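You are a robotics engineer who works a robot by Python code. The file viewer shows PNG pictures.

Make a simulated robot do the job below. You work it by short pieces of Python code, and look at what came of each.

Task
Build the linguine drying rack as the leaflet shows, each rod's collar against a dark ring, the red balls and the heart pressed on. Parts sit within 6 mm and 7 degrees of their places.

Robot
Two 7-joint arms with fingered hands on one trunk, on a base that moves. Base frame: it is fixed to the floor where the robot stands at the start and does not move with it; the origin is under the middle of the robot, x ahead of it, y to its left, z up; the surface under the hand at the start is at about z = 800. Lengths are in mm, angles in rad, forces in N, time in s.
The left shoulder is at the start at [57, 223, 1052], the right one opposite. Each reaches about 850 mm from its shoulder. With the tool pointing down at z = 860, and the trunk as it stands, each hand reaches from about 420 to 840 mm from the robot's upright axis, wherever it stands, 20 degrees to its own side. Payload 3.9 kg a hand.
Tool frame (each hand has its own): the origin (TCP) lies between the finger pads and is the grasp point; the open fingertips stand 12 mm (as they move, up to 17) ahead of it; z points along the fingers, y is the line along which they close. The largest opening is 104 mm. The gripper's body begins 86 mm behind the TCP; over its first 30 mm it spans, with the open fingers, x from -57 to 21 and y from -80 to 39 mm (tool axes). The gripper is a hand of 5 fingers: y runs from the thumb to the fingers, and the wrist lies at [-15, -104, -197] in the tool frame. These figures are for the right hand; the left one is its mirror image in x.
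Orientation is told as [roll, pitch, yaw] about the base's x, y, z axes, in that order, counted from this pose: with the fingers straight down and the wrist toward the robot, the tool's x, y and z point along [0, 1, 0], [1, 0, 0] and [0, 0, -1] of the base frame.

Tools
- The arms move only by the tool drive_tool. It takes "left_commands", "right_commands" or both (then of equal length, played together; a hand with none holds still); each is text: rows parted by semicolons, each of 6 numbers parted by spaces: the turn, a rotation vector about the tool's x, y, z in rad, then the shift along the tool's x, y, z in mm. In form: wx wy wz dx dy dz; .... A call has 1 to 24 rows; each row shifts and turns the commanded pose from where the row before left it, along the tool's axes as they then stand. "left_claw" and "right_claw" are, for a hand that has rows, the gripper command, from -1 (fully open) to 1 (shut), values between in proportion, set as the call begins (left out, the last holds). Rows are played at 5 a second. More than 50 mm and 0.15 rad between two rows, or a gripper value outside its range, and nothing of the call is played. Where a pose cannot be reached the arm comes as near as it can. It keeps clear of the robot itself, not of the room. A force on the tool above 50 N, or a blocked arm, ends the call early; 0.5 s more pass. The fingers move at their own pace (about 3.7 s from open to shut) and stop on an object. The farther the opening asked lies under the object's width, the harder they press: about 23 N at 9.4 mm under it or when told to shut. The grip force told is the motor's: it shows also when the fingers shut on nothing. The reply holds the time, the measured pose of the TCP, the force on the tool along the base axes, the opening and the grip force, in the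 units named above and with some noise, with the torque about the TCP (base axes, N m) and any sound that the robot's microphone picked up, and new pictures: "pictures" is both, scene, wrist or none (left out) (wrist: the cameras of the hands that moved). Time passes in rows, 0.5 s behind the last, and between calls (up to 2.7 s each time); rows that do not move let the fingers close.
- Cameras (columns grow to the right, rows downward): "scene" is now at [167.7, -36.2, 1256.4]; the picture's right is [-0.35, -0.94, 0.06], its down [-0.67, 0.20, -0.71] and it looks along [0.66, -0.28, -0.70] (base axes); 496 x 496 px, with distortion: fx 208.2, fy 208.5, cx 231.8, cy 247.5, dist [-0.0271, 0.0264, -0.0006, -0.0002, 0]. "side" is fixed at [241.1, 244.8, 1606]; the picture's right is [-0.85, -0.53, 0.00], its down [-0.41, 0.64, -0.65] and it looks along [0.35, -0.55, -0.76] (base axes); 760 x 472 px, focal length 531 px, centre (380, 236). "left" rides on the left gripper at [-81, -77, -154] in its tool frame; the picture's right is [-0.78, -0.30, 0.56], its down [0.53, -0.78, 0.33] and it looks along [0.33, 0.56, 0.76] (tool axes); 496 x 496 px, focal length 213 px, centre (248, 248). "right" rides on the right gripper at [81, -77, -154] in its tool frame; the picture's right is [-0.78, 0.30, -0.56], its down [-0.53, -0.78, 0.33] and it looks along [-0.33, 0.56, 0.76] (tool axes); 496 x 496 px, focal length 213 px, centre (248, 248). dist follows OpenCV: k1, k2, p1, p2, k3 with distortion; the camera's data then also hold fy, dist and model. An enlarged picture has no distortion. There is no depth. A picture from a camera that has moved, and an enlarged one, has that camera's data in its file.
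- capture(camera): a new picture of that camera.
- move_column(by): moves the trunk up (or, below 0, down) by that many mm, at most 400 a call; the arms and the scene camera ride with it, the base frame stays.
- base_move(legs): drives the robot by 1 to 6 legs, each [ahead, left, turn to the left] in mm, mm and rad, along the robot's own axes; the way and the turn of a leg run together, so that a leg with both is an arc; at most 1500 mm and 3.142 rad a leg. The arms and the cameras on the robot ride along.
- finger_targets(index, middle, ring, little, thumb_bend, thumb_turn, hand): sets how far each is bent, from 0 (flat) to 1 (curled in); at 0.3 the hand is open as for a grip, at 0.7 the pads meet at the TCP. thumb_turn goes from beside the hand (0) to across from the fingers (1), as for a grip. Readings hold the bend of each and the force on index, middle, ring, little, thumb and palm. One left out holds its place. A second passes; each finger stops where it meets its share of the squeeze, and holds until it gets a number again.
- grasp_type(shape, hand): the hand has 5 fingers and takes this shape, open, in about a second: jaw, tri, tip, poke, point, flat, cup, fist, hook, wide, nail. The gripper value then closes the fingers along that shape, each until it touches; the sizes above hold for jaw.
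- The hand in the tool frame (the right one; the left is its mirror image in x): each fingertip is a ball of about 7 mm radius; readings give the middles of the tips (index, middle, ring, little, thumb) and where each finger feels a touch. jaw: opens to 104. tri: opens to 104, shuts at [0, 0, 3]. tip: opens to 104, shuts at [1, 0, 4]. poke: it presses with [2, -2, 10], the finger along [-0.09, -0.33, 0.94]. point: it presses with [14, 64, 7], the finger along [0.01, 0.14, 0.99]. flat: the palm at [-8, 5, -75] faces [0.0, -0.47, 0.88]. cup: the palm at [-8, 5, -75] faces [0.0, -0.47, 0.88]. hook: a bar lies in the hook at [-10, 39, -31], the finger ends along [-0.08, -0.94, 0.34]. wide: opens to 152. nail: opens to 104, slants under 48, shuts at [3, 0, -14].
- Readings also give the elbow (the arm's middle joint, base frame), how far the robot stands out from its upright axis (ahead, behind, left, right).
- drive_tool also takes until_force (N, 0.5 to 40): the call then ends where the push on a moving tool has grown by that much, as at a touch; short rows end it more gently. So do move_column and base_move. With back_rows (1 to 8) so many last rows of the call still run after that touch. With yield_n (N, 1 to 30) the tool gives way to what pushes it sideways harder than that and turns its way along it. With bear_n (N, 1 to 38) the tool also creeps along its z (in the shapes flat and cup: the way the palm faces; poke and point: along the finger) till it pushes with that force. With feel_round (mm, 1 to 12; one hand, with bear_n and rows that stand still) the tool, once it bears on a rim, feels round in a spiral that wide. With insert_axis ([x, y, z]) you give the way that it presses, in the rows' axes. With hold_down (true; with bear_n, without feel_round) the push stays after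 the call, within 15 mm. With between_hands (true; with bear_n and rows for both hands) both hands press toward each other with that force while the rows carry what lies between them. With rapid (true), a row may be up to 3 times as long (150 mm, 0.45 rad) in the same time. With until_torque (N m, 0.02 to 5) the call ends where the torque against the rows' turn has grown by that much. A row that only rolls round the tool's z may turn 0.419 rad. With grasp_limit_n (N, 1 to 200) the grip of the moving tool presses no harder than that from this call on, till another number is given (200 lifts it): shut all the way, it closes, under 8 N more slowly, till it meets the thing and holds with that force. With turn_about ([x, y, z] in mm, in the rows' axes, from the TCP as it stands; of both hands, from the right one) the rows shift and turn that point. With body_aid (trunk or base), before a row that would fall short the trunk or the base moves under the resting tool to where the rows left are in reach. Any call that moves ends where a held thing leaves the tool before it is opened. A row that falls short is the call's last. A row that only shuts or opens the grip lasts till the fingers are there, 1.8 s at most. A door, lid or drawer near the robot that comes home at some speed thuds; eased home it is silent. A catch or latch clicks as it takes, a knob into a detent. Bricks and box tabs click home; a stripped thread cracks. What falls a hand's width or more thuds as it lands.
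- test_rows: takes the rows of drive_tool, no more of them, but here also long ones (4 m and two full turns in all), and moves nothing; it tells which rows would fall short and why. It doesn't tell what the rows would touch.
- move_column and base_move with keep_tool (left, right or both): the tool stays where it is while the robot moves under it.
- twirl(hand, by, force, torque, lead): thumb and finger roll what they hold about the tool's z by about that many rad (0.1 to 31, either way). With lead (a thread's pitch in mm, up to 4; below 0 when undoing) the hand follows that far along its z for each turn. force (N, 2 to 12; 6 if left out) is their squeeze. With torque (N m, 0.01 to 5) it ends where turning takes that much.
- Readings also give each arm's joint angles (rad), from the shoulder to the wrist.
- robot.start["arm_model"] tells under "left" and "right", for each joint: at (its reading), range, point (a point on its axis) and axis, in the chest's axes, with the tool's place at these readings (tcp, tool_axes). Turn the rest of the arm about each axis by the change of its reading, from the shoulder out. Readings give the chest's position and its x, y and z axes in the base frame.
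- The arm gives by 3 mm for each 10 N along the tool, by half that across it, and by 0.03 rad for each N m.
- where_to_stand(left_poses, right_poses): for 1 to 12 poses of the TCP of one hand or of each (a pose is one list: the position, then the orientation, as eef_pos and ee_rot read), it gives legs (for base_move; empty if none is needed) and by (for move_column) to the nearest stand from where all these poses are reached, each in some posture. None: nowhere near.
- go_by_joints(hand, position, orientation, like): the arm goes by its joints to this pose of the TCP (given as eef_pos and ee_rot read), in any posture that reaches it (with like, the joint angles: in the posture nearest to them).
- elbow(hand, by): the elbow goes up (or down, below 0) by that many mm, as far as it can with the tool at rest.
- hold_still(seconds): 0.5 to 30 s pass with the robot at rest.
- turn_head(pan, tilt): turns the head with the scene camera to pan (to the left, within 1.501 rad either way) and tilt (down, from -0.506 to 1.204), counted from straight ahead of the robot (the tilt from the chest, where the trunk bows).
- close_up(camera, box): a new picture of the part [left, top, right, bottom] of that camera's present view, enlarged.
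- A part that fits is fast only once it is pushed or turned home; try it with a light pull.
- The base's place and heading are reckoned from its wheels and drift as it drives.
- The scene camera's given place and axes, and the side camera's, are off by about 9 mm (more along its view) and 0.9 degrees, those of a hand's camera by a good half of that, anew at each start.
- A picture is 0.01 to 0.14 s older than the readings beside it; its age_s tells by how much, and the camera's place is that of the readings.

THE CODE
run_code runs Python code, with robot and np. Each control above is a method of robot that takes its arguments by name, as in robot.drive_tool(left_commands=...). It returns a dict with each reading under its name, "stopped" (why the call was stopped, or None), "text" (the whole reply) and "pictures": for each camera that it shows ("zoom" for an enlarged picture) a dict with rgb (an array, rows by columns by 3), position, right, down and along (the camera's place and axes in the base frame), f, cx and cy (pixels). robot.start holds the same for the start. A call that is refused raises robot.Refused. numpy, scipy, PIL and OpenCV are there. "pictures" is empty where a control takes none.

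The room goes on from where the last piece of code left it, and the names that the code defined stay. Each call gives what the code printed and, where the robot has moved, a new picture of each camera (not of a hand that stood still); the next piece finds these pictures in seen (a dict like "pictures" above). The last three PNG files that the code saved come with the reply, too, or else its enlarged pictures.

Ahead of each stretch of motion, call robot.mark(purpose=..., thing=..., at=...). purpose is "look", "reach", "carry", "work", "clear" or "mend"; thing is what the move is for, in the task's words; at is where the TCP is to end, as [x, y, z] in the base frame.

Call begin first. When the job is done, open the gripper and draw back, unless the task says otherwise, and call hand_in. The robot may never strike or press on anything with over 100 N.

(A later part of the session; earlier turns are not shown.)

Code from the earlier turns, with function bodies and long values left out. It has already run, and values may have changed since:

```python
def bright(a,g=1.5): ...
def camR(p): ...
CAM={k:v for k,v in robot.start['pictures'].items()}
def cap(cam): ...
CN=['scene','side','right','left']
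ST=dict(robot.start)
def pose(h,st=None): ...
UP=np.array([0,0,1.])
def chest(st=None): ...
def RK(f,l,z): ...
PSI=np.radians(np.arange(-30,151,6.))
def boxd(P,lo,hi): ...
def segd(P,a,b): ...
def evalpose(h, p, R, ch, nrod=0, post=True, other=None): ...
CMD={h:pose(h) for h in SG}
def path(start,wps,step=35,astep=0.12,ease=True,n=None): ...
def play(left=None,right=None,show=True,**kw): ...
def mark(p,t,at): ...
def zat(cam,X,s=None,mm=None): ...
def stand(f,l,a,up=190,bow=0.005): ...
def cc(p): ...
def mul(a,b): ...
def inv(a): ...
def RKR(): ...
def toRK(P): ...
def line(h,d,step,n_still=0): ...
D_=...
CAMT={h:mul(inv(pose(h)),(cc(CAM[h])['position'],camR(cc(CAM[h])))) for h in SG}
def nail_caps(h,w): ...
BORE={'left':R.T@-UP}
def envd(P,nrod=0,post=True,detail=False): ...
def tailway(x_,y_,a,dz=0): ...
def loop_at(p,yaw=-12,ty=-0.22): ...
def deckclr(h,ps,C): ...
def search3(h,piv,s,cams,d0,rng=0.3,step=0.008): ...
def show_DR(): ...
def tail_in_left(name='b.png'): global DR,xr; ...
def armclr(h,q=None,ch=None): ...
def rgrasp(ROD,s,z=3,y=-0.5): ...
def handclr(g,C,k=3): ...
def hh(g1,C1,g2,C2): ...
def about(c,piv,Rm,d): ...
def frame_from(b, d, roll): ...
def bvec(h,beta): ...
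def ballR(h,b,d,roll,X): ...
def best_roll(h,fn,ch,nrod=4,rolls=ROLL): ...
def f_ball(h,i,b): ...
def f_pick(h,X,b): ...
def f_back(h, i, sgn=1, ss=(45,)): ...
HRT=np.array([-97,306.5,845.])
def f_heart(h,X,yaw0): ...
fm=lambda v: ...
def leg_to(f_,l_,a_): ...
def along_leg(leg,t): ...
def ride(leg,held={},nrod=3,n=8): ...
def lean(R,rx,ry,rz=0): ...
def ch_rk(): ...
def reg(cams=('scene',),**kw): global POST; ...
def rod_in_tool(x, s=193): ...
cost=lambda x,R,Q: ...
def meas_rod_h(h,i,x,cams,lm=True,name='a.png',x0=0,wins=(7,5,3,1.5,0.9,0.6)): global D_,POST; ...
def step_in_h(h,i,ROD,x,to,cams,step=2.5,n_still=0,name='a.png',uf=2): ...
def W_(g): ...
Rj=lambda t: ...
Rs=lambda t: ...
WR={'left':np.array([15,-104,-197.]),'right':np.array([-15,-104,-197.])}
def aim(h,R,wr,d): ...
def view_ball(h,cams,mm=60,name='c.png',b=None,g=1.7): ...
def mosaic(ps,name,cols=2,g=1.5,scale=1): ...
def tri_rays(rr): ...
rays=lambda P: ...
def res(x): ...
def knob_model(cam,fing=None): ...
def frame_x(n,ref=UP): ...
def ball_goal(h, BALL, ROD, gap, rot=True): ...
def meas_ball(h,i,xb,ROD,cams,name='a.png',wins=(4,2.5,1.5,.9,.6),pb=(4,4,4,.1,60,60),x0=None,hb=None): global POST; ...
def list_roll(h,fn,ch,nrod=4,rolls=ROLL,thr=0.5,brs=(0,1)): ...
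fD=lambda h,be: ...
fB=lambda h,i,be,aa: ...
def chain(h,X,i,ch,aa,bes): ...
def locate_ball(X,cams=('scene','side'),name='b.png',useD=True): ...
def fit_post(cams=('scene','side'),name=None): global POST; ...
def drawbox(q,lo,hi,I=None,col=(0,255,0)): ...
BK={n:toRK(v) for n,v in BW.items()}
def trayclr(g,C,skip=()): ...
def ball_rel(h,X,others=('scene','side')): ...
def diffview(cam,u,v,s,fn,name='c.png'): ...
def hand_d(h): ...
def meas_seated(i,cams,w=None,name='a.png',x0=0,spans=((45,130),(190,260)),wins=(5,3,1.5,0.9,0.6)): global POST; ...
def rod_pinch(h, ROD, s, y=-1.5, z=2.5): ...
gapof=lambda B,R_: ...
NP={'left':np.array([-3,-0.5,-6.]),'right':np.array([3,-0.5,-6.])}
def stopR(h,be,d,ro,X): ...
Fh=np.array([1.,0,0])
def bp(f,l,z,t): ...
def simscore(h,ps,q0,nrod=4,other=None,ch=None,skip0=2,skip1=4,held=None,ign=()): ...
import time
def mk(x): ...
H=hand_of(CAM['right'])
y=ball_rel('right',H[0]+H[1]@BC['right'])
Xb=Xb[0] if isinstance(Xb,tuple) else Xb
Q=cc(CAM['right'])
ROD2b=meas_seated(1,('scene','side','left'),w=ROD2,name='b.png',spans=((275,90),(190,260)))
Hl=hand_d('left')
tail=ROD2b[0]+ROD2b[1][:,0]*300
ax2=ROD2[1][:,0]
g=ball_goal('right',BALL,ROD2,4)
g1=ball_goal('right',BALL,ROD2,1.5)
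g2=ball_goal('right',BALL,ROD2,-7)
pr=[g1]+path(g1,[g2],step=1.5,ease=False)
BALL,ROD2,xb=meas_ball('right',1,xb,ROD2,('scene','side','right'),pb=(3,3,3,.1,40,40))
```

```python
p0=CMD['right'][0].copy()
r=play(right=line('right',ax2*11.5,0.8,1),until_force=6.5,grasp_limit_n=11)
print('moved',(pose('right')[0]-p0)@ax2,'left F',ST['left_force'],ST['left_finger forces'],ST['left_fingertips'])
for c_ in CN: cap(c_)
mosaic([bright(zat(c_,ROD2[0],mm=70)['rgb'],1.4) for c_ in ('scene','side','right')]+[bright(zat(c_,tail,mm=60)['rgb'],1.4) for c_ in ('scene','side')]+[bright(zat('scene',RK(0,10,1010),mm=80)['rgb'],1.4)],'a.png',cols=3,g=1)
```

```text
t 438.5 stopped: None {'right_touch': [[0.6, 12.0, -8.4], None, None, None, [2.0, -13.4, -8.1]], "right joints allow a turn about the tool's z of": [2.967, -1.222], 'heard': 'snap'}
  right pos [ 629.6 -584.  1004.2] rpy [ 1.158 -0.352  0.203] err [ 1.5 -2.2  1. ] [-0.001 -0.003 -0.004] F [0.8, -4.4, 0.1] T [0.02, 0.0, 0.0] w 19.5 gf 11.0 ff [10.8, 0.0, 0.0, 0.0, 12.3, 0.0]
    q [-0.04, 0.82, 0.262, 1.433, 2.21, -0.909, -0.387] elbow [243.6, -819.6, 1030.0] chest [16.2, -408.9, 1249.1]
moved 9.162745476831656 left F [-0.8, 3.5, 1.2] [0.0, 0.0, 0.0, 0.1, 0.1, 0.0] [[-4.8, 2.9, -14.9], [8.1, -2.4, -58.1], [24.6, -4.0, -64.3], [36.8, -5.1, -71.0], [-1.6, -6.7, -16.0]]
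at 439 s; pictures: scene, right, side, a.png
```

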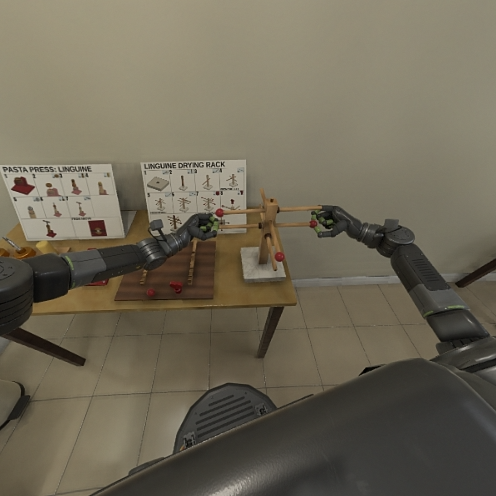

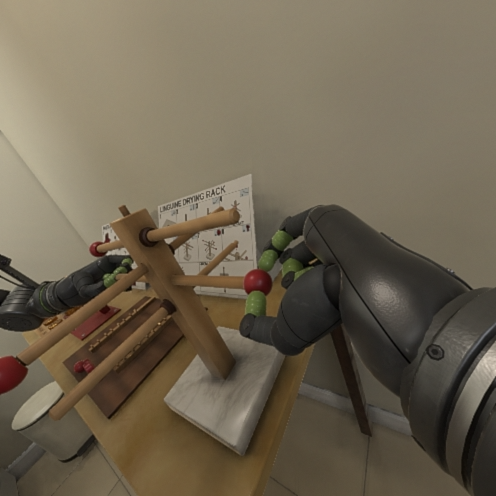

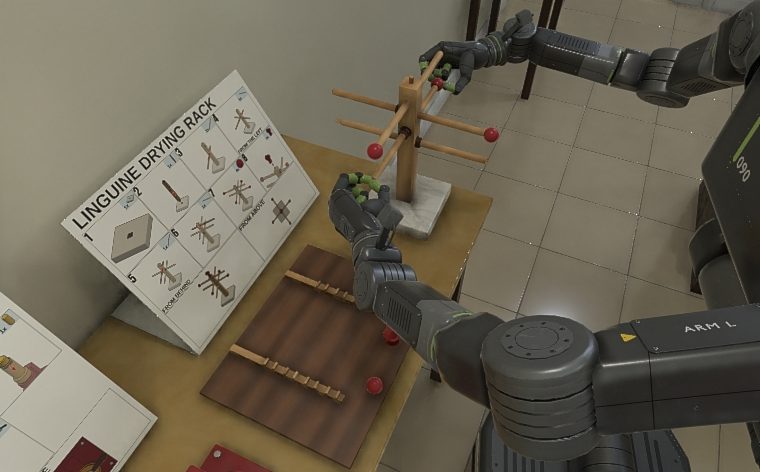

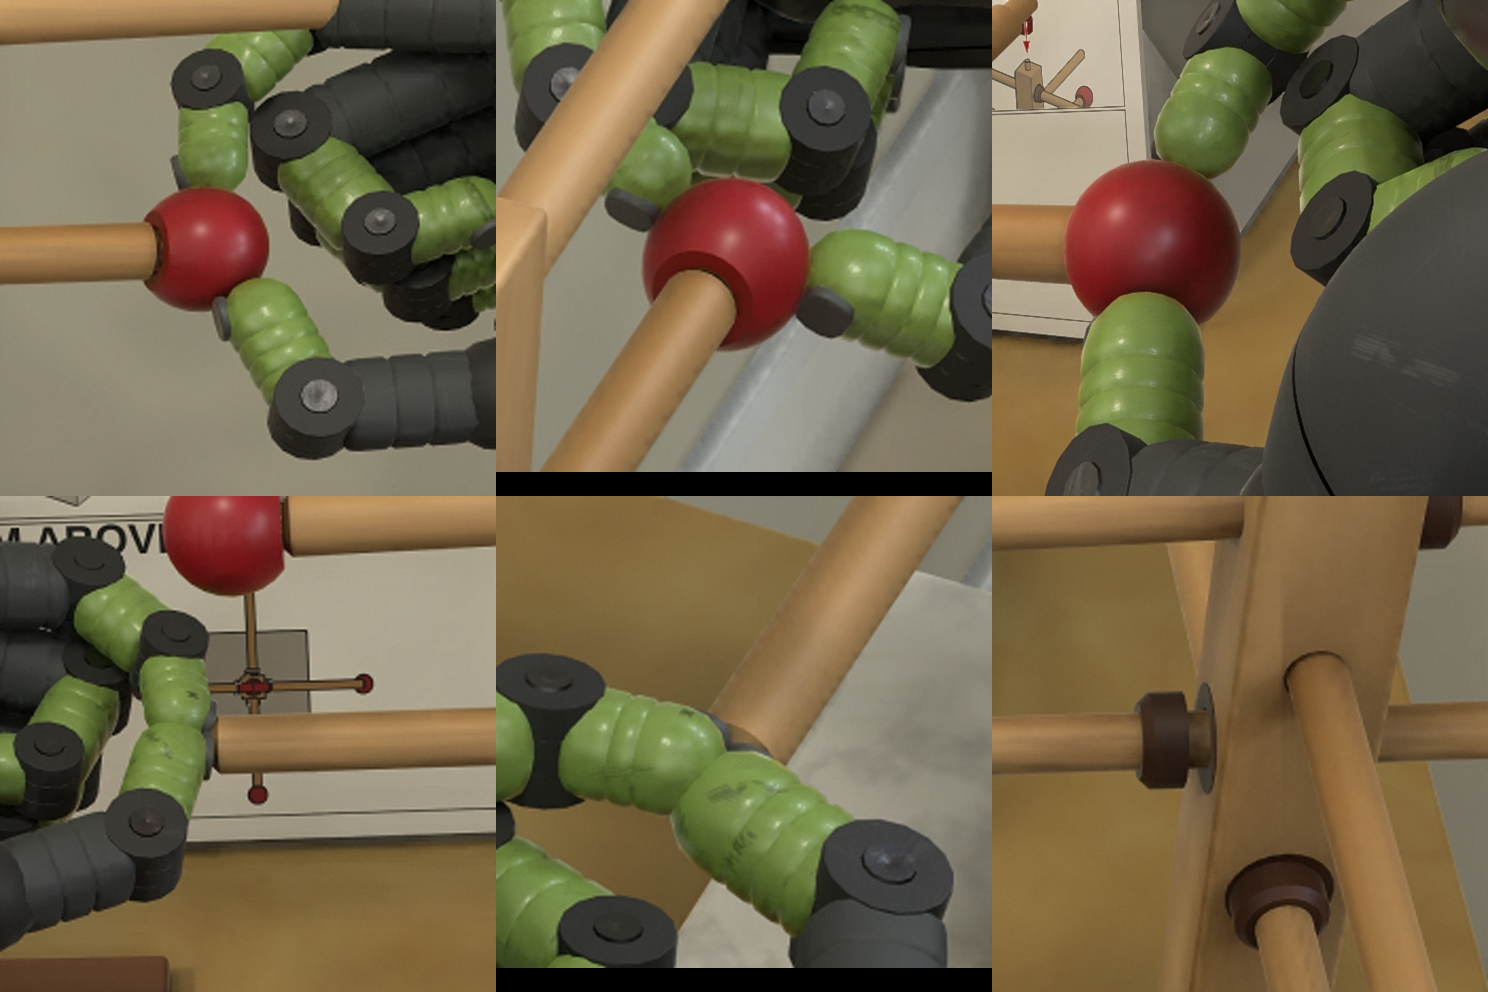

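```python
r=play(right=line('right',-ax2*7.9,1.3,2))
for c_ in CN: cap(c_)
mosaic([bright(zat(c_,ROD2[0],mm=70)['rgb'],1.4) for c_ in ('scene',)]+[bright(zat('scene',RK(0,10,1010),mm=80)['rgb'],1.4),bright(zat('left',RK(0,10,1010),mm=80)['rgb'],1.4)],'a.png',cols=3,g=1)
```

```text
t 440.8 stopped: None {'left_mean force': [-0.07, -0.05, -0.13], 'right_mean force': [0.17, 0.37, -0.15], 'right_touch': [[1.1, 11.6, -7.9], None, None, None, [2.8, -13.0, -7.5]], "right joints allow a turn about the tool's z of": [2.967, -1.222]}
  right pos [ 629.8 -587.9 1004. ] rpy [ 1.158 -0.35   0.205] err [0.6 1.8 0.8] [-0.001 -0.001 -0.002] F [0.8, 1.6, 0.9] T [-0.01, 0.02, -0.02] w 19.3 gf 11.0 ff [9.6, 0.0, 0.1, 0.0, 10.4, 0.0]
    q [-0.042, 0.822, 0.271, 1.422, 2.215, -0.923, -0.394] elbow [244.5, -815.9, 1031.3] chest [16.4, -408.8, 1249.1]
at 441 s; pictures: scene, right, side, a.png
```

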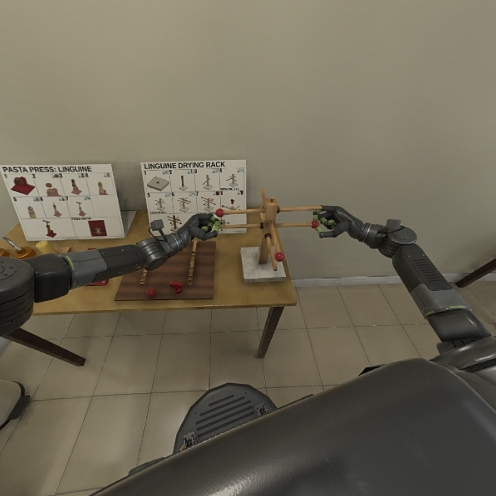

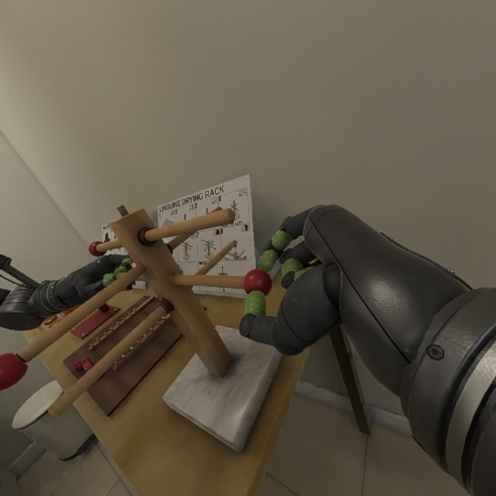

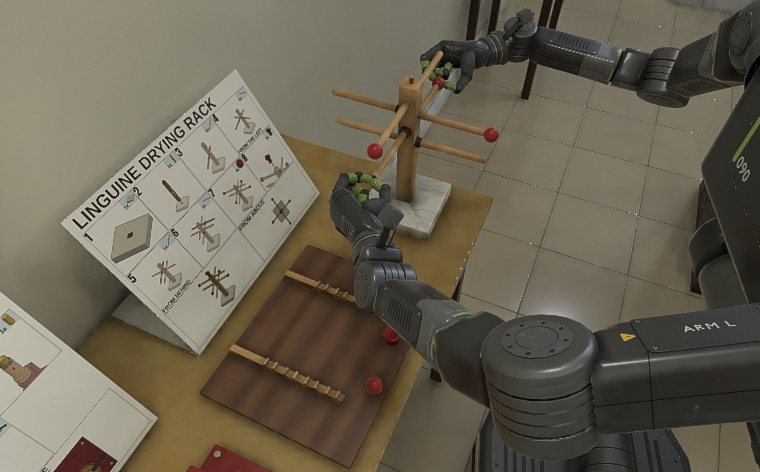

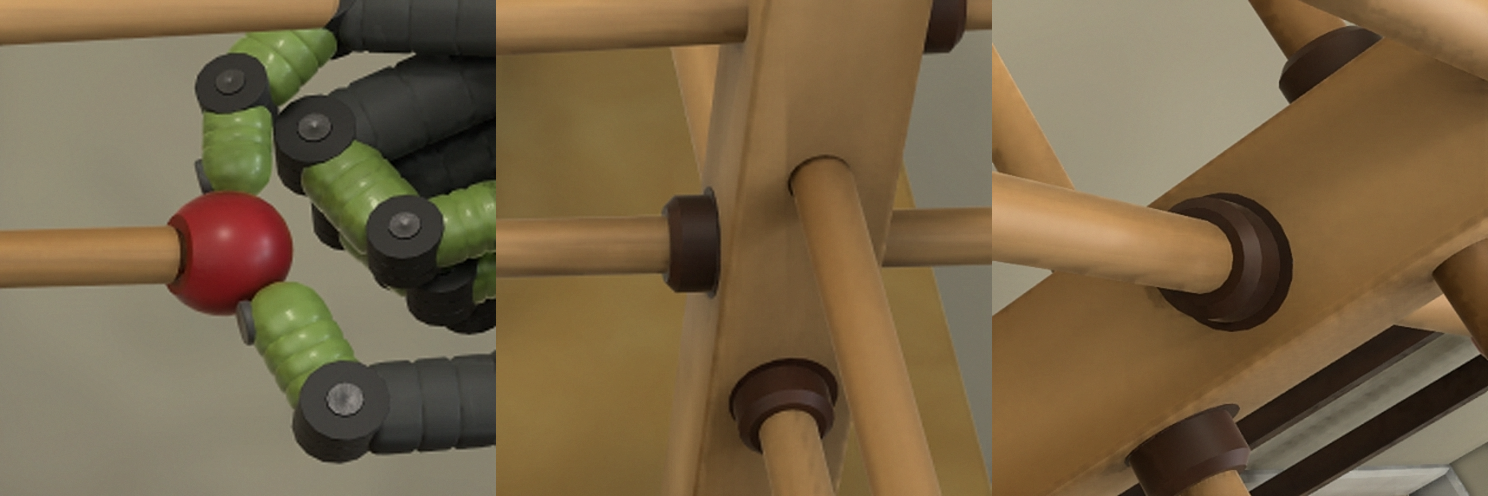

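```python
print(HRT,ST['trunk travel left (down, up)'],ST['stands out'],toRK(np.r_[ST['robot x, y, heading'][:2],0]),len(PSI))
CNr=nail_caps('right',37)
def okpick(be,ro):
    g=ballR('right',bvec('right',be),-UP,ro,BK['b2']); return trayclr(g,CNr,skip=('b2',))
for be in (0.8,0.9,1.0,1.1,1.2):
    for ro in (-100,-85,-70,-55,-40,-20,0):
        g=ballR('right',bvec('right',be),-UP,np.radians(ro),BK['b2'])
        print(be,ro,okpick(be,np.radians(ro))[:3],'cam',(g[0]+g[1]@CAMT['right'][0]).round(0),'wr',(g[0]+g[1]@WR['right']).round(0))
print(CNr.shape, CNr[75:].round(0))
```

```text
[-97.  306.5 845. ] [-364.0, 28.0] [608.0, 323.0, 357.0, 627.0] [-552.89   142.654    0.   ] 31
0.8 -100 [(7, 'tray'), (12, 'heart'), (15, 'table')] cam [-254.  289.  860.] wr [-209.  276.  962.]
0.8 -85 [(7, 'tray'), (15, 'table'), (19, 'heart')] cam [-278.  331.  860.] wr [-237.  307.  962.]
0.8 -70 [(7, 'tray'), (15, 'table'), (22, 'cr1')] cam [-290.  378.  860.] wr [-257.  344.  962.]
0.8 -55 [(7, 'tray'), (12, 'cr1'), (15, 'table')] cam [-289.  426.  860.] wr [-266.  385.  962.]
0.8 -40 [(1, 'cr1'), (7, 'tray'), (15, 'table')] cam [-275.  472.  860.] wr [-264.  427.  962.]
0.8 -20 [(-6, 'cr1'), (7, 'tray'), (15, 'table')] cam [-240.  526.  860.] wr [-245.  479.  962.]
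0.8 0 [(1, 'cr1'), (7, 'tray'), (15, 'table')] cam [-189.  564.  860.] wr [-209.  521.  962.]
0.9 -100 [(6, 'tray'), (13, 'heart'), (14, 'table')] cam [-258.  288.  843.] wr [-222.  274.  949.]
0.9 -85 [(6, 'tray'), (14, 'table'), (20, 'heart')] cam [-281.  331.  843.] wr [-251.  308.  949.]
0.9 -70 [(6, 'tray'), (14, 'table'), (23, 'cr1')] cam [-293.  379.  843.] wr [-269.  349.  949.]
0.9 -55 [(6, 'tray'), (13, 'cr1'), (14, 'table')] cam [-291.  428.  843.] wr [-277.  393.  949.]
0.9 -40 [(1, 'cr1'), (6, 'tray'), (14, 'table')] cam [-278.  475.  843.] wr [-273.  437.  949.]
0.9 -20 [(-8, 'cr1'), (6, 'tray'), (14, 'table')] cam [-241.  529.  843.] wr [-249.  492.  949.]
0.9 0 [(-1, 'cr1'), (6, 'tray'), (14, 'table')] cam [-189.  567.  843.] wr [-209.  535.  949.]
1.0 -100 [(6, 'tray'), (13, 'heart'), (14, 'table')] cam [-259.  288.  826.] wr [-235.  271.  934.]
1.0 -85 [(6, 'tray'), (14, 'table'), (21, 'heart')] cam [-283.  331.  826.] wr [-263.  309.  934.]
1.0 -70 [(6, 'tray'), (14, 'table'), (23, 'cr1')] cam [-294.  379.  826.] wr [-281.  353.  934.]
1.0 -55 [(6, 'tray'), (13, 'cr1'), (14, 'table')] cam [-293.  429.  826.] wr [-287.  400.  934.]
1.0 -40 [(1, 'cr1'), (6, 'tray'), (14, 'table')] cam [-279.  476.  826.] wr [-281.  446.  934.]
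1.0 -20 [(-9, 'cr1'), (6, 'tray'), (14, 'table')] cam [-242.  531.  826.] wr [-254.  503.  934.]
1.0 0 [(-4, 'cr1'), (6, 'tray'), (11, 'table')] cam [-189.  569.  826.] wr [-209.  547.  934.]
1.1 -100 [(5, 'tray'), (13, 'heart'), (13, 'table')] cam [-259.  288.  809.] wr [-245.  270.  919.]
1.1 -85 [(5, 'tray'), (13, 'table'), (21, 'heart')] cam [-283.  331.  809.] wr [-274.  310.  919.]
1.1 -70 [(5, 'tray'), (13, 'table'), (23, 'cr1')] cam [-294.  379.  809.] wr [-291.  357.  919.]
1.1 -55 [(5, 'tray'), (13, 'table'), (14, 'cr1')] cam [-293.  429.  809.] wr [-296.  406.  919.]
1.1 -40 [(2, 'cr1'), (5, 'tray'), (13, 'table')] cam [-279.  476.  809.] wr [-287.  455.  919.]
1.1 -20 [(-11, 'cr1'), (6, 'tray'), (13, 'table')] cam [-242.  530.  809.] wr [-257.  513.  919.]
1.1 0 [(-7, 'cr1'), (-2, 'table'), (6, 'tray')] cam [-189.  569.  809.] wr [-209.  558.  919.]
1.2 -100 [(5, 'tray'), (13, 'heart'), (13, 'table')] cam [-258.  288.  792.] wr [-254.  268.  902.]
1.2 -85 [(5, 'tray'), (13, 'table'), (22, 'heart')] cam [-281.  331.  792.] wr [-283.  311.  902.]
1.2 -70 [(5, 'tray'), (13, 'table'), (23, 'cr1')] cam [-293.  379.  792.] wr [-300.  360.  902.]
1.2 -55 [(5, 'tray'), (13, 'table'), (14, 'cr1')] cam [-291.  428.  792.] wr [-303.  411.  902.]
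1.2 -40 [(2, 'cr1'), (5, 'tray'), (13, 'table')] cam [-278.  475.  792.] wr [-293.  462.  902.]
1.2 -20 [(-11, 'cr1'), (5, 'tray'), (13, 'table')] cam [-241.  529.  792.] wr [-261.  522.  902.]
1.2 0 [(-10, 'cr1'), (-7, 'table'), (5, 'tray')] cam [-189.  567.  792.] wr [-209.  568.  902.]
(83, 4) [[   0.   10.  -85.   24.]
 [ -36.   10.  -85.   24.]
 [  -2.  -40. -115.   28.]
 [ -32.  -35. -115.   28.]
 [ -15.  -72. -155.   40.]
 [ -15. -104. -197.   54.]
 [  84.  -83. -162.   27.]
 [  35.  -95. -165.   14.]]
at 441 s; pictures: none, as the robot has not moved
```

```python
def legd(f,l): return boxd(np.array([[f,l,100.]]),(-142,-84,0),(-98,-35,780))[0]
def sc(h,gs,ch): return np.min([evalpose(h,*g,ch,4)[0] for g in gs],0)
HG=np.array([-97,306.5,846.]); HP=np.array([0,0,1100+38.])
def heart_score(h,ch,ch2=None):
    best=(-9,)
    for ti in np.radians([-50,-35,-20,0,20,35,50]):
        a=max((sc(h,f_heart(h,HG,y0-0.11)(ti),ch).max(),y0) for y0 in (0,np.pi))
        if a[0]<best[0]: continue
        b=max((sc(h,f_heart(h,HP,y0)(ti)+f_heart(h,HP+UP*30,y0)(ti),ch2 or ch).max(),y0) for y0 in (0,np.pi))
        best=max(best,(round(min(a[0],b[0]),2),round(np.degrees(ti)),round(a[1]),round(b[1])))
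    return tuple(float(v) for v in best)
t0=time.time(); RES=[]
for f_,l_ in ((-465,-60),(-465,0),(-445,70),(-420,120),(-480,120),(-400,160)):
    for a in (0.3,0.5,0.7,0.9):
        ch=stand(f_,l_,a); o=[]
        for be in (1.0,1.2):
            pk=max(sc('right',[ballR('right',bvec('right',be),-UP,np.radians(ro),BK['b2'])],ch).max() for ro in (-90,-75,-60))
            e=best_roll('right',fB('right',0,be,(150,182)),ch,rolls=np.radians(np.arange(30,166,15)))
            o.append('b%.1f pick %.2f E %.2f %s'%(be,pk,e[0],tuple(int(v) for v in e[1:])))
        print(f_,l_,a,'leg %d'%legd(f_,l_),' | '.join(o),'HL',heart_score('left',ch),'HR',heart_score('right',ch))
print(time.time()-t0)
```

```text
-465 -60 0.3 leg 323 b1.0 pick -9.00 E -9.00 (30, 0, -30) | b1.2 pick -9.00 E -9.00 (30, 0, -30) HL (1.8, 0.0, 0.0, 0.0) HR (0.63, 50.0, 0.0, 0.0)
-465 -60 0.5 leg 323 b1.0 pick -9.00 E -9.00 (30, 0, -30) | b1.2 pick -9.00 E -9.00 (30, 0, -30) HL (1.8, 0.0, 0.0, 0.0) HR (0.81, 20.0, 0.0, 0.0)
-465 -60 0.7 leg 323 b1.0 pick 0.25 E -9.00 (30, 0, -30) | b1.2 pick -0.24 E 1.02 (105, 0, 60) HL (1.62, -35.0, 0.0, 0.0) HR (1.13, 0.0, 0.0, 3.0)
-465 -60 0.9 leg 323 b1.0 pick 1.19 E 0.65 (60, 0, 54) | b1.2 pick 0.83 E 1.35 (135, 0, 90) HL (0.5, -20.0, 0.0, 0.0) HR (1.4, 0.0, 0.0, 3.0)
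-465 0 0.3 leg 324 b1.0 pick -0.52 E -9.00 (30, 0, -30) | b1.2 pick -0.96 E -9.00 (30, 0, -30) HL (1.8, 0.0, 0.0, 0.0) HR (0.8, 35.0, 0.0, 0.0)
-465 0 0.5 leg 324 b1.0 pick 0.34 E -9.00 (30, 0, -30) | b1.2 pick 0.24 E -0.31 (90, 0, -30) HL (1.7, -20.0, 0.0, 0.0) HR (0.96, 0.0, 0.0, 0.0)
-465 0 0.7 leg 324 b1.0 pick 1.02 E 0.17 (90, 0, 48) | b1.2 pick 0.75 E 1.32 (120, 0, 78) HL (1.42, -35.0, 0.0, 0.0) HR (1.3, 0.0, 0.0, 3.0)
-465 0 0.9 leg 324 b1.0 pick 1.41 E 0.65 (60, 0, 78) | b1.2 pick 1.34 E 1.35 (135, 0, 90) HL (0.35, -35.0, 0.0, 0.0) HR (1.24, -20.0, 0.0, 3.0)
-445 70 0.3 leg 320 b1.0 pick 0.26 E -9.00 (30, 0, -30) | b1.2 pick 0.19 E -9.00 (30, 0, -30) HL (1.7, -20.0, 0.0, 0.0) HR (0.96, 0.0, 0.0, 0.0)
-445 70 0.5 leg 320 b1.0 pick 0.95 E -9.00 (30, 0, -30) | b1.2 pick 0.77 E 1.32 (120, 0, 78) HL (1.62, -35.0, 0.0, 0.0) HR (1.23, 0.0, 0.0, 3.0)
-445 70 0.7 leg 320 b1.0 pick 1.30 E 0.65 (75, 0, 78) | b1.2 pick 1.24 E 1.35 (135, 0, 96) HL (1.08, -50.0, 0.0, 0.0) HR (1.18, -20.0, 0.0, 3.0)
-445 70 0.9 leg 320 b1.0 pick 1.26 E 0.65 (60, 0, 90) | b1.2 pick 1.25 E 1.35 (135, 0, 90) HL (0.24, -50.0, 0.0, 0.0) HR (0.78, -35.0, 0.0, 3.0)
-420 120 0.3 leg 318 b1.0 pick 0.74 E -9.00 (30, 0, -30) | b1.2 pick 0.51 E 1.02 (105, 0, 72) HL (1.62, -35.0, 0.0, 0.0) HR (1.03, 0.0, 0.0, 3.0)
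-420 120 0.5 leg 318 b1.0 pick 1.11 E 0.65 (90, 0, 72) | b1.2 pick 0.93 E 1.35 (135, 0, 96) HL (1.23, -35.0, 0.0, 0.0) HR (1.14, -20.0, 0.0, 3.0)
-420 120 0.7 leg 318 b1.0 pick 1.14 E 0.65 (60, 1, 96) | b1.2 pick 1.01 E 1.35 (135, 0, 90) HL (0.8, -50.0, 0.0, 0.0) HR (0.88, -35.0, 0.0, 3.0)
-420 120 0.9 leg 318 b1.0 pick 1.09 E 0.65 (60, 0, 90) | b1.2 pick 0.83 E 1.35 (135, 0, 90) HL (-0.09, -50.0, 0.0, 0.0) HR (0.57, -50.0, 0.0, 3.0)
-480 120 0.3 leg 371 b1.0 pick 0.89 E -9.00 (30, 0, -30) | b1.2 pick 0.75 E -9.00 (30, 0, -30) HL (1.62, -35.0, 0.0, 0.0) HR (1.53, 0.0, 0.0, 0.0)
-480 120 0.5 leg 371 b1.0 pick 1.41 E -9.00 (30, 0, -30) | b1.2 pick 1.31 E -9.00 (30, 0, -30) HL (1.08, -50.0, 0.0, 0.0) HR (1.13, -20.0, 0.0, 0.0)
-480 120 0.7 leg 371 b1.0 pick 1.30 E -9.00 (30, 0, -30) | b1.2 pick 1.32 E 1.35 (135, 0, 96) HL (0.25, -50.0, 0.0, 0.0) HR (0.81, -50.0, 0.0, 3.0)
-480 120 0.9 leg 371 b1.0 pick 1.20 E 0.65 (90, 0, 78) | b1.2 pick 1.10 E 1.35 (135, 0, 96) HL (-0.77, -50.0, 0.0, 0.0) HR (0.36, -50.0, 0.0, 3.0)
-400 160 0.3 leg 323 b1.0 pick 0.81 E -0.33 (120, 0, 42) | b1.2 pick 0.49 E 1.35 (135, 0, 96) HL (1.6, -35.0, 0.0, 0.0) HR (1.01, 0.0, 0.0, 3.0)
-400 160 0.5 leg 323 b1.0 pick 0.89 E 0.65 (75, 0, 84) | b1.2 pick 0.97 E 1.35 (135, 0, 96) HL (1.08, -50.0, 0.0, 0.0) HR (0.87, -20.0, 0.0, 3.0)
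-400 160 0.7 leg 323 b1.0 pick 1.01 E 0.65 (60, 0, 96) | b1.2 pick 0.75 E 1.35 (135, 0, 90) HL (0.39, -50.0, 0.0, 0.0) HR (0.71, -50.0, 0.0, 3.0)
-400 160 0.9 leg 323 b1.0 pick 0.84 E 0.65 (60, 0, 96) | b1.2 pick 0.76 E 1.35 (135, 0, 90) HL (-0.42, -50.0, 0.0, 0.0) HR (0.1, -50.0, 0.0, 3.0)
1.7252485752105713
at 441 s; pictures: none, as the robot has not moved
```

```python
def bt(be,t=0.1): b=bvec('right',be)+np.array([0,t,0]); return b/np.linalg.norm(b)
CNh=nail_caps('right',20); CNl=nail_caps('left',0)
def fine(g,C,ign=()):
    P=g[0]+C[:,:3]@g[1].T; D={k:v-C[:,3] for k,v in envd(P,4,True,True).items() if k not in ign}
    D['r3tail']=segd(P,np.array([0,0,1040.]),np.array([143,0,1040.]))-6-C[:,3]
    return sorted([(int(v.min()),k,int(v.argmin())) for k,v in D.items()])[:3]
for be in (1.15,1.25):
  for ro in range(15,166,15):
    g=ballR('right',bt(be),-Fh,np.radians(ro),(145,0,980)); g2=ballR('right',bt(be),-Fh,np.radians(ro),(180,0,980))
    print(be,ro,fine(g,CNh,('rod1','rod3')),fine(g2,CNh,('rod1','rod3'))[:2],'cam',(g[0]+g[1]@CAMT['right'][0]).round(0),'wr',(g[0]+g[1]@WR['right']).round(0))
for f_,l_ in ((-475,30),(-460,80),(-445,120),(-425,155)):
    for a in (0.5,0.6,0.7):
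        ch=stand(f_,l_,a); be=1.2
        pk=max(sc('right',[ballR('right',bvec('right',be),-UP,np.radians(ro),BK['b2'])],ch).max() for ro in (-90,-75,-60))
        e=best_roll('right',lambda ro:[ballR('right',bt(be),-Fh,ro,(a_,0,980)) for a_ in (145,180)],ch,rolls=np.radians(np.arange(30,166,15)))
        bs=[]
        for b2 in (0.3,0.8,1.3,1.57):
            s_=best_roll('left',lambda ro:[stopR('left',b2,Fh,ro,(-150,0,980))],ch); bs.append((b2,round(float(s_[0]),2),s_[1]))
        print(f_,l_,a,'leg %d'%legd(f_,l_),'pick %.2f E %.2f'%(pk,e[0]),tuple(int(v) for v in e[1:]),bs,'HL',heart_score('left',ch)[:2])
```

```text
1.15 15 [(5, 'r3tail', 9), (76, 'leaf', 54), (76, 'wall', 80)] [(28, 'r3tail', 9), (41, 'wall', 80)] cam [ 136. -185.  943.] wr [ 247. -183.  932.]
1.15 30 [(-3, 'r3tail', 7), (75, 'leaf', 54), (76, 'wall', 80)] [(26, 'r3tail', 8), (41, 'wall', 80)] cam [ 136. -189.  992.] wr [ 247. -189.  981.]
1.15 45 [(-6, 'r3tail', 6), (75, 'leaf', 54), (76, 'wall', 80)] [(27, 'r3tail', 7), (41, 'wall', 80)] cam [ 136. -179. 1041.] wr [ 247. -182. 1030.]
1.15 60 [(0, 'r3tail', 3), (74, 'leaf', 52), (76, 'wall', 80)] [(31, 'r3tail', 6), (41, 'wall', 80)] cam [ 136. -157. 1085.] wr [ 247. -163. 1076.]
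1.15 75 [(5, 'r3tail', 75), (71, 'leaf', 49), (76, 'wall', 80)] [(36, 'r3tail', 2), (41, 'leaf', 49)] cam [ 136. -125. 1122.] wr [ 247. -133. 1115.]
1.15 90 [(7, 'r3tail', 75), (67, 'leaf', 76), (76, 'wall', 80)] [(37, 'leaf', 76), (40, 'r3tail', 75)] cam [ 136.  -84. 1150.] wr [ 247.  -93. 1144.]
1.15 105 [(15, 'r3tail', 63), (62, 'leaf', 76), (76, 'wall', 80)] [(31, 'leaf', 76), (41, 'wall', 80)] cam [ 136.  -37. 1165.] wr [ 247.  -48. 1163.]
1.15 120 [(9, 'r3tail', 66), (57, 'leaf', 76), (76, 'wall', 80)] [(27, 'leaf', 76), (41, 'wall', 80)] cam [ 136.   12. 1169.] wr [ 247.    1. 1169.]
1.15 135 [(7, 'r3tail', 67), (52, 'leaf', 76), (76, 'wall', 80)] [(21, 'leaf', 76), (39, 'r3tail', 68)] cam [ 136.   61. 1159.] wr [ 247.   50. 1162.]
1.15 150 [(7, 'r3tail', 68), (45, 'leaf', 76), (76, 'wall', 80)] [(14, 'leaf', 76), (37, 'r3tail', 69)] cam [ 136.  105. 1137.] wr [ 247.   96. 1143.]
1.15 165 [(9, 'r3tail', 69), (38, 'leaf', 76), (76, 'wall', 80)] [(7, 'leaf', 76), (37, 'r3tail', 69)] cam [ 136.  142. 1105.] wr [ 247.  135. 1113.]
1.25 15 [(5, 'r3tail', 9), (79, 'leaf', 54), (93, 'wall', 80)] [(26, 'r3tail', 9), (53, 'leaf', 54)] cam [ 119. -183.  941.] wr [ 230. -191.  933.]
1.25 30 [(-4, 'r3tail', 7), (79, 'leaf', 54), (93, 'wall', 80)] [(24, 'r3tail', 7), (53, 'leaf', 54)] cam [ 119. -187.  989.] wr [ 230. -197.  984.]
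1.25 45 [(-9, 'r3tail', 6), (78, 'leaf', 54), (93, 'wall', 80)] [(23, 'r3tail', 6), (52, 'leaf', 52)] cam [ 119. -179. 1038.] wr [ 230. -189. 1035.]
1.25 60 [(-4, 'r3tail', 3), (77, 'leaf', 52), (90, 'rod4', 81)] [(27, 'r3tail', 3), (48, 'leaf', 49)] cam [ 119. -158. 1082.] wr [ 230. -169. 1082.]
1.25 75 [(0, 'r3tail', 75), (74, 'leaf', 49), (93, 'wall', 80)] [(31, 'r3tail', 2), (44, 'leaf', 49)] cam [ 119. -126. 1119.] wr [ 230. -136. 1122.]
1.25 90 [(2, 'r3tail', 75), (71, 'leaf', 49), (93, 'wall', 80)] [(34, 'r3tail', 75), (40, 'leaf', 49)] cam [ 119.  -86. 1147.] wr [ 230.  -95. 1153.]
1.25 105 [(11, 'r3tail', 63), (67, 'leaf', 49), (93, 'wall', 80)] [(37, 'leaf', 49), (39, 'r3tail', 75)] cam [ 119.  -39. 1163.] wr [ 230.  -47. 1171.]
1.25 120 [(4, 'r3tail', 64), (64, 'leaf', 49), (93, 'wall', 80)] [(33, 'leaf', 49), (38, 'r3tail', 66)] cam [ 119.    9. 1167.] wr [ 230.    4. 1177.]
1.25 135 [(3, 'r3tail', 66), (59, 'leaf', 76), (93, 'wall', 80)] [(28, 'leaf', 76), (36, 'r3tail', 67)] cam [ 119.   58. 1159.] wr [ 230.   55. 1169.]
1.25 150 [(5, 'r3tail', 68), (52, 'leaf', 76), (93, 'wall', 80)] [(21, 'leaf', 76), (35, 'r3tail', 69)] cam [ 119.  102. 1138.] wr [ 230.  102. 1149.]
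1.25 165 [(8, 'r3tail', 69), (44, 'leaf', 76), (93, 'rod4', 81)] [(13, 'leaf', 76), (36, 'r3tail', 69)] cam [ 119.  139. 1106.] wr [ 230.  142. 1116.]
-475 30 0.5 leg 339 pick 0.47 E -9.00 (30, 0, -30) [(0.3, 0.44, 120), (0.8, 1.98, 140), (1.3, 1.96, -160), (1.57, 1.58, -140)] HL (1.62, -35.0)
-475 30 0.6 leg 339 pick 0.77 E 0.32 (90, 0, 48) [(0.3, 0.43, 120), (0.8, 1.98, 140), (1.3, 1.96, -160), (1.57, 1.46, -140)] HL (1.51, -35.0)
-475 30 0.7 leg 339 pick 1.14 E 0.99 (120, 0, 72) [(0.3, 0.38, 120), (0.8, 1.94, 140), (1.3, 1.96, -160), (1.57, 1.39, -160)] HL (1.08, -50.0)
-460 80 0.5 leg 338 pick 0.89 E 0.16 (90, 0, 42) [(0.3, -0.49, 120), (0.8, 1.06, 140), (1.3, 1.96, -160), (1.57, 1.39, -160)] HL (1.53, -35.0)
-460 80 0.6 leg 338 pick 1.31 E 1.25 (120, 0, 84) [(0.3, -0.58, 120), (0.8, 1.02, 140), (1.3, 1.96, -180), (1.57, 1.39, -160)] HL (1.08, -50.0)
-460 80 0.7 leg 338 pick 1.29 E 1.25 (120, 0, 84) [(0.3, -0.71, 120), (0.8, 0.94, 140), (1.3, 1.96, -180), (1.57, 1.37, 140)] HL (0.96, -50.0)
-445 120 0.5 leg 340 pick 1.20 E 1.25 (120, 0, 84) [(0.3, -0.98, -120), (0.8, 0.26, 140), (1.3, 1.96, -180), (1.57, 1.39, -160)] HL (1.09, -35.0)
-445 120 0.6 leg 340 pick 1.23 E 1.25 (120, 0, 84) [(0.3, -1.19, -160), (0.8, 0.15, 140), (1.3, 1.79, 160), (1.57, 1.37, 140)] HL (1.08, -50.0)
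-445 120 0.7 leg 340 pick 1.21 E 1.25 (120, 0, 84) [(0.3, -1.21, -140), (0.8, 0.01, 140), (1.3, 1.58, 160), (1.57, 1.37, 140)] HL (0.59, -50.0)
-425 155 0.5 leg 340 pick 1.21 E 1.25 (120, 0, 84) [(0.3, -1.09, -140), (0.8, -0.6, 140), (1.3, 1.31, 160), (1.57, 1.37, 140)] HL (1.08, -50.0)
-425 155 0.6 leg 340 pick 1.03 E 1.25 (120, 0, 84) [(0.3, -1.39, -160), (0.8, -0.76, 140), (1.3, 1.12, 160), (1.57, 1.37, 140)] HL (0.74, -50.0)
-425 155 0.7 leg 340 pick 0.93 E 1.25 (120, 0, 84) [(0.3, -1.44, -160), (0.8, -0.94, 140), (1.3, 0.98, 140), (1.57, 1.37, 140)] HL (0.29, -50.0)
at 441 s; pictures: none, as the robot has not moved
```

```python
for f_,l_,a in ((-452,80,0.62),(-452,80,0.7),(-465,45,0.72),(-440,105,0.6),(-440,105,0.66)):
    ch=stand(f_,l_,a); print(f_,l_,a,'leg %d'%legd(f_,l_),'HL',heart_score('left',ch),'HR',heart_score('right',ch))
    for t in (0.05,0.12,0.2):
        o=[]
        for a_ in (145,178):
            s0,Q=evalpose('right',*ballR('right',bt(1.15,t),-Fh,np.radians(105),(a_,0,980)),ch,4)
            k=s0[0].argmax(); o.append('%.2f psi %d %s'%(s0[0,k],np.degrees(PSI[k]),Q[0,k].round(1) if Q is not None else None))
        print('   t',t,o)
    for ro in (-85,-75,-65):
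        s0,Q=evalpose('right',*ballR('right',bvec('right',1.15),-UP,np.radians(ro),BK['b2']),ch,4); k=np.unravel_index(s0.argmax(),s0.shape)
        print('   pick',ro,s0.max(1).round(2),np.degrees(PSI[s0.argmax(1)]).round(),Q[0,s0[0].argmax()].round(1))
ch=stand(-452,80,0.68)
for b2 in (0.7,0.9,1.1): print(b2); list_roll('left',lambda ro:[stopR('left',b2,Fh,ro,(-150,0,980))],ch,thr=0.8)
```

```text
-452 80 0.62 leg 330 HL (1.08, -50.0, 0.0, 0.0) HR (1.27, -20.0, 0.0, 3.0)
   t 0.05 ['1.00 psi 72 [ 1.1  1.  -0.9  1.1  1.8 -1.7 -0.8]', '1.21 psi 78 [ 1.2  0.9 -1.2  0.8  1.8 -1.7 -0.9]']
   t 0.12 ['1.02 psi 78 [ 1.2  1.  -1.1  1.   1.9 -1.7 -0.9]', '1.05 psi 78 [ 1.3  0.9 -1.2  0.7  1.8 -1.7 -1. ]']
   t 0.2 ['1.05 psi 78 [ 1.2  0.9 -1.1  0.9  1.9 -1.7 -0.9]', '0.88 psi 72 [ 1.2  0.8 -1.1  0.6  1.7 -1.8 -1.1]']
   pick -85 [1.25 0.26] [96. 30.] [ 1.1 -0.1 -2.2  1.3 -0.1 -1.5  0.9]
   pick -75 [1.05 0.43] [84. 60.] [ 1.  -0.2 -2.   1.1 -0.1 -1.6  0.8]
   pick -65 [0.71 0.56] [66. 54.] [ 0.8 -0.3 -1.8  0.9 -0.3 -1.6  0.7]
-452 80 0.7 leg 330 HL (1.04, -50.0, 0.0, 0.0) HR (1.06, -35.0, 0.0, 3.0)
   t 0.05 ['1.00 psi 72 [ 0.9  1.1 -0.8  1.2  1.8 -1.7 -0.8]', '1.21 psi 78 [ 1.1  1.  -1.1  0.9  1.8 -1.7 -0.9]']
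   t 0.12 ['1.02 psi 78 [ 1.   1.1 -1.   1.1  1.9 -1.7 -0.8]', '1.05 psi 78 [ 1.2  1.  -1.1  0.9  1.8 -1.7 -1. ]']
   t 0.2 ['1.05 psi 78 [ 1.1  1.1 -1.   1.1  1.9 -1.7 -0.9]', '0.88 psi 72 [ 1.1  0.9 -1.   0.8  1.7 -1.8 -1. ]']
   pick -85 [1.29 0.22] [108.  24.] [ 1.2 -0.1 -2.3  1.3  0.1 -1.6  1. ]
   pick -75 [1.31 0.42] [ 90. 120.] [ 1.  -0.1 -2.1  1.2 -0.  -1.6  0.9]
   pick -65 [1.05 0.81] [72. 54.] [ 0.9 -0.2 -1.8  1.  -0.2 -1.7  0.7]
-465 45 0.72 leg 332 HL (1.08, -50.0, 0.0, 0.0) HR (1.44, -20.0, 0.0, 3.0)
   t 0.05 ['1.00 psi 72 [ 1.   1.  -0.9  1.1  1.8 -1.7 -0.8]', '1.21 psi 78 [ 1.2  1.  -1.1  0.8  1.9 -1.7 -0.9]']
   t 0.12 ['1.02 psi 72 [ 1.   1.  -0.9  1.   1.8 -1.7 -0.8]', '1.05 psi 72 [ 1.2  0.9 -1.   0.7  1.8 -1.7 -1. ]']
   t 0.2 ['1.05 psi 78 [ 1.1  1.  -1.1  1.   1.9 -1.7 -0.9]', '0.88 psi 72 [ 1.2  0.9 -1.   0.6  1.7 -1.8 -1.1]']
   pick -85 [1.32 0.3 ] [102. 126.] [ 1.1 -0.1 -2.2  1.2  0.  -1.5  0.9]
   pick -75 [1.05 0.57] [90. 42.] [ 1.  -0.2 -2.   1.   0.  -1.5  0.8]
   pick -65 [0.66 0.65] [60. 54.] [ 0.8 -0.3 -1.6  0.8 -0.4 -1.6  0.6]
-440 105 0.6 leg 329 HL (1.08, -50.0, 0.0, 0.0) HR (1.18, -20.0, 0.0, 3.0)
   t 0.05 ['1.00 psi 72 [ 1.   1.  -0.9  1.1  1.8 -1.7 -0.8]', '1.21 psi 78 [ 1.2  1.  -1.1  0.9  1.8 -1.7 -0.9]']
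   t 0.12 ['1.02 psi 78 [ 1.1  1.  -1.1  1.1  1.9 -1.7 -0.9]', '1.05 psi 78 [ 1.2  0.9 -1.1  0.8  1.8 -1.7 -1. ]']
   t 0.2 ['1.05 psi 78 [ 1.1  1.  -1.1  1.   1.9 -1.7 -0.9]', '0.88 psi 72 [ 1.2  0.9 -1.   0.7  1.7 -1.8 -1.1]']
   pick -85 [1.18 0.16] [102.  24.] [ 1.1 -0.2 -2.3  1.4  0.  -1.6  0.9]
   pick -75 [1.12 0.4 ] [84. 66.] [ 1.  -0.2 -2.   1.2 -0.1 -1.7  0.8]
   pick -65 [0.96 0.66] [66. 54.] [ 0.8 -0.2 -1.8  1.1 -0.3 -1.7  0.7]
-440 105 0.66 leg 329 HL (1.03, -50.0, 0.0, 0.0) HR (0.98, -35.0, 0.0, 3.0)
   t 0.05 ['1.00 psi 72 [ 0.9  1.1 -0.7  1.2  1.8 -1.7 -0.8]', '1.21 psi 78 [ 1.1  1.1 -1.   1.   1.8 -1.7 -0.9]']
   t 0.12 ['1.02 psi 78 [ 1.   1.1 -1.   1.1  1.9 -1.7 -0.8]', '1.05 psi 78 [ 1.1  1.  -1.1  0.9  1.8 -1.7 -1. ]']
   t 0.2 ['1.05 psi 78 [ 1.   1.1 -1.   1.1  1.9 -1.7 -0.9]', '0.88 psi 78 [ 1.2  1.  -1.1  0.8  1.8 -1.8 -1. ]']
   pick -85 [1.15 0.2 ] [108.  72.] [ 1.2 -0.2 -2.3  1.4  0.1 -1.6  1. ]
   pick -75 [1.32 0.39] [90. 66.] [ 1.  -0.1 -2.1  1.3 -0.  -1.7  0.9]
   pick -65 [1.13 0.69] [72. 54.] [ 0.9 -0.2 -1.8  1.1 -0.2 -1.8  0.7]
0.7
0.9
120 cam [-175  138  881] wr [-283  159  912] y [ 0.  -0.9 -0.5] | b0 1.0 psi [ 54 102] [ 0.9  0.  -2.1  1.6 -2.  -0.7  0.3] | b1 1.0 psi [42 72] [ 0.7  0.1 -1.8  1.6  0.7  0.5 -2.6]
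140 cam [-175  163  934] wr [-283  173  970] y [ 0.  -0.6 -0.8] | b0 1.1 psi [ 36 108] [ 0.9  0.1 -1.9  1.8 -1.5 -0.2 -0.4] | b1 1.1 psi [36 78] [ 0.7  0.2 -1.7  1.8 -1.5  0.1 -0.6]
160 cam [-175  169  992] wr [-283  165 1030] y [ 0.  -0.3 -0.9] | b0 1.1 psi [ 54 114] [ 1.1  0.1 -2.   2.  -0.1 -0.4 -1.7] | b1 1.1 psi [ 36 114] [ 0.8  0.2 -1.7  2.  -2.6  0.4  0.5]
1.1
-180 cam [-144  157 1049] wr [-253  162 1084] y [ 0.  0. -1.] | b0 1.5 psi [ 84 120] [ 1.5 -0.1 -2.1  2.   0.5 -0.4 -2.2] | b1 1.5 psi [ 36 102] [ 1.1  0.1 -1.7  2.  -2.3  0.7  0.2]
-160 cam [-144  124 1099] wr [-253  117 1133] y [ 0.   0.3 -0.9] | b0 0.9 psi [ 78 108] [ 1.5 -0.2 -1.9  2.   0.9 -0.8 -2.6] | b1 0.9 psi [ 42 108] [ 1.2 -0.1 -1.7  2.  -2.3  1.   0.3]
120 cam [-144  139  879] wr [-253  171  891] y [ 0.  -0.9 -0.5] | b0 0.8 psi [ 66 102] [ 0.9 -0.  -2.1  1.5 -2.3 -0.8  0.5] | b1 0.8 psi [ 36 102] [ 0.8  0.  -2.   1.5  0.6  0.7 -2.5]
140 cam [-144  165  932] wr [-253  191  955] y [ 0.  -0.6 -0.8] | b0 1.6 psi [ 30 108] [ 1.   0.1 -1.9  1.7 -2.5 -0.3  0.6] | b1 1.6 psi [30 84] [ 0.7  0.2 -1.7  1.7 -0.4  0.3 -1.7]
160 cam [-144  171  992] wr [-253  188 1022] y [ 0.  -0.3 -0.9] | b0 1.6 psi [ 30 120] [ 1.2  0.1 -2.   1.9 -0.4 -0.1 -1.5] | b1 1.6 psi [ 30 120] [ 1.   0.2 -1.8  1.9 -2.   0.2 -0. ]
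at 441 s; pictures: none, as the robot has not moved
```

```python
SN=(-458,62,0.70); leg=leg_to(*SN); print(leg)
chN=W_(stand(*SN)); ch0=chest(); Dm=mul(ch0,inv(chN))   # maps a pose after the drive to the same arm pose before it
print(toRK(ch0[0]), stand(-553,143,0.25)[0])
gP=W_(ballR('right',bvec('right',1.15),-UP,np.radians(-80),BK['b2']))
c0=CMD['right']; q0=np.array(ST['right_joint angles'])
for X in ((-150,350,1000),(-140,330,1080),(-130,300,1150)):
  gA=(RK(*X),gP[1]); gA0=mul(Dm,gA); print(X,'before',toRK(gA0[0]).round())
  s0,Q=evalpose('right',toRK(gA[0]),RKR().T@gA[1],stand(*SN),4); s1,_=evalpose('right',toRK(gA0[0]),RKR().T@gA0[1],ch_rk(),4)
  for k in range(8,28,3): print('  ',round(np.degrees(PSI[k])),s0[0,k].round(2),s1[0,k].round(2),Q[0,k].round(2))
```

```text
[  47.68  -116.171    0.446]
[-581.496  132.557 1249.1  ] [-579.161  136.32  1250.   ]
(-150, 350, 1000) before [-153.  267.  999.]
   18 0.02 0.02 [ 0.39 -0.12 -1.1   1.85 -0.89 -1.64 -0.29]
   36 -0.28 0.93 [ 0.61 -0.03 -1.28  1.85 -0.68 -1.82 -0.1 ]
   54 0.09 0.24 [ 0.85  0.01 -1.48  1.85 -0.43 -1.96  0.13]
   72 -0.12 -0.12 [ 1.09  0.01 -1.68  1.85 -0.14 -2.03  0.4 ]
   90 -0.1 -0.1 [ 1.33 -0.04 -1.88  1.85  0.17 -2.03  0.69]
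   108 0.3 0.3 [ 1.55 -0.14 -2.07  1.85  0.46 -1.95  0.96]
   126 0.67 0.67 [ 1.76 -0.27 -2.23  1.85  0.7  -1.8   1.19]
(-140, 330, 1080) before [-153.  244. 1079.]
   18 0.05 0.05 [ 0.47 -0.18 -1.02  2.03 -0.85 -1.77 -0.52]
   36 0.14 0.23 [ 0.7  -0.06 -1.18  2.03 -0.64 -1.96 -0.31]
   54 -0.44 -0.44 [ 0.94  0.02 -1.35  2.03 -0.37 -2.1  -0.04]
   72 -0.73 -0.73 [ 1.2   0.05 -1.54  2.03 -0.05 -2.15  0.27]
   90 -0.58 -0.58 [ 1.45  0.03 -1.73  2.03  0.28 -2.12  0.6 ]
   108 -0.01 -0.01 [ 1.7  -0.03 -1.92  2.03  0.56 -2.01  0.89]
   126 0.86 0.86 [ 1.94 -0.14 -2.08  2.03  0.8  -1.84  1.11]
(-130, 300, 1150) before [-157.  213. 1149.]
   18 0.2 0.2 [ 0.57 -0.25 -0.93  2.17 -0.84 -1.91 -0.75]
   36 -0.5 -0.5 [ 0.8  -0.1  -1.06  2.17 -0.61 -2.11 -0.51]
   54 -1.14 -1.14 [ 1.04  0.01 -1.21  2.17 -0.31 -2.24 -0.2 ]
   72 -1.33 -1.33 [ 1.3   0.08 -1.39  2.17  0.05 -2.27  0.17]
   90 -1.0 -1.0 [ 1.56  0.11 -1.58  2.17  0.4  -2.21  0.52]
   108 -0.25 -0.25 [ 1.83  0.08 -1.77  2.17  0.69 -2.06  0.81]
   126 0.78 0.78 [ 2.09  0.   -1.95  2.17  0.9  -1.85  1.03]
at 441 s; pictures: none, as the robot has not moved
```

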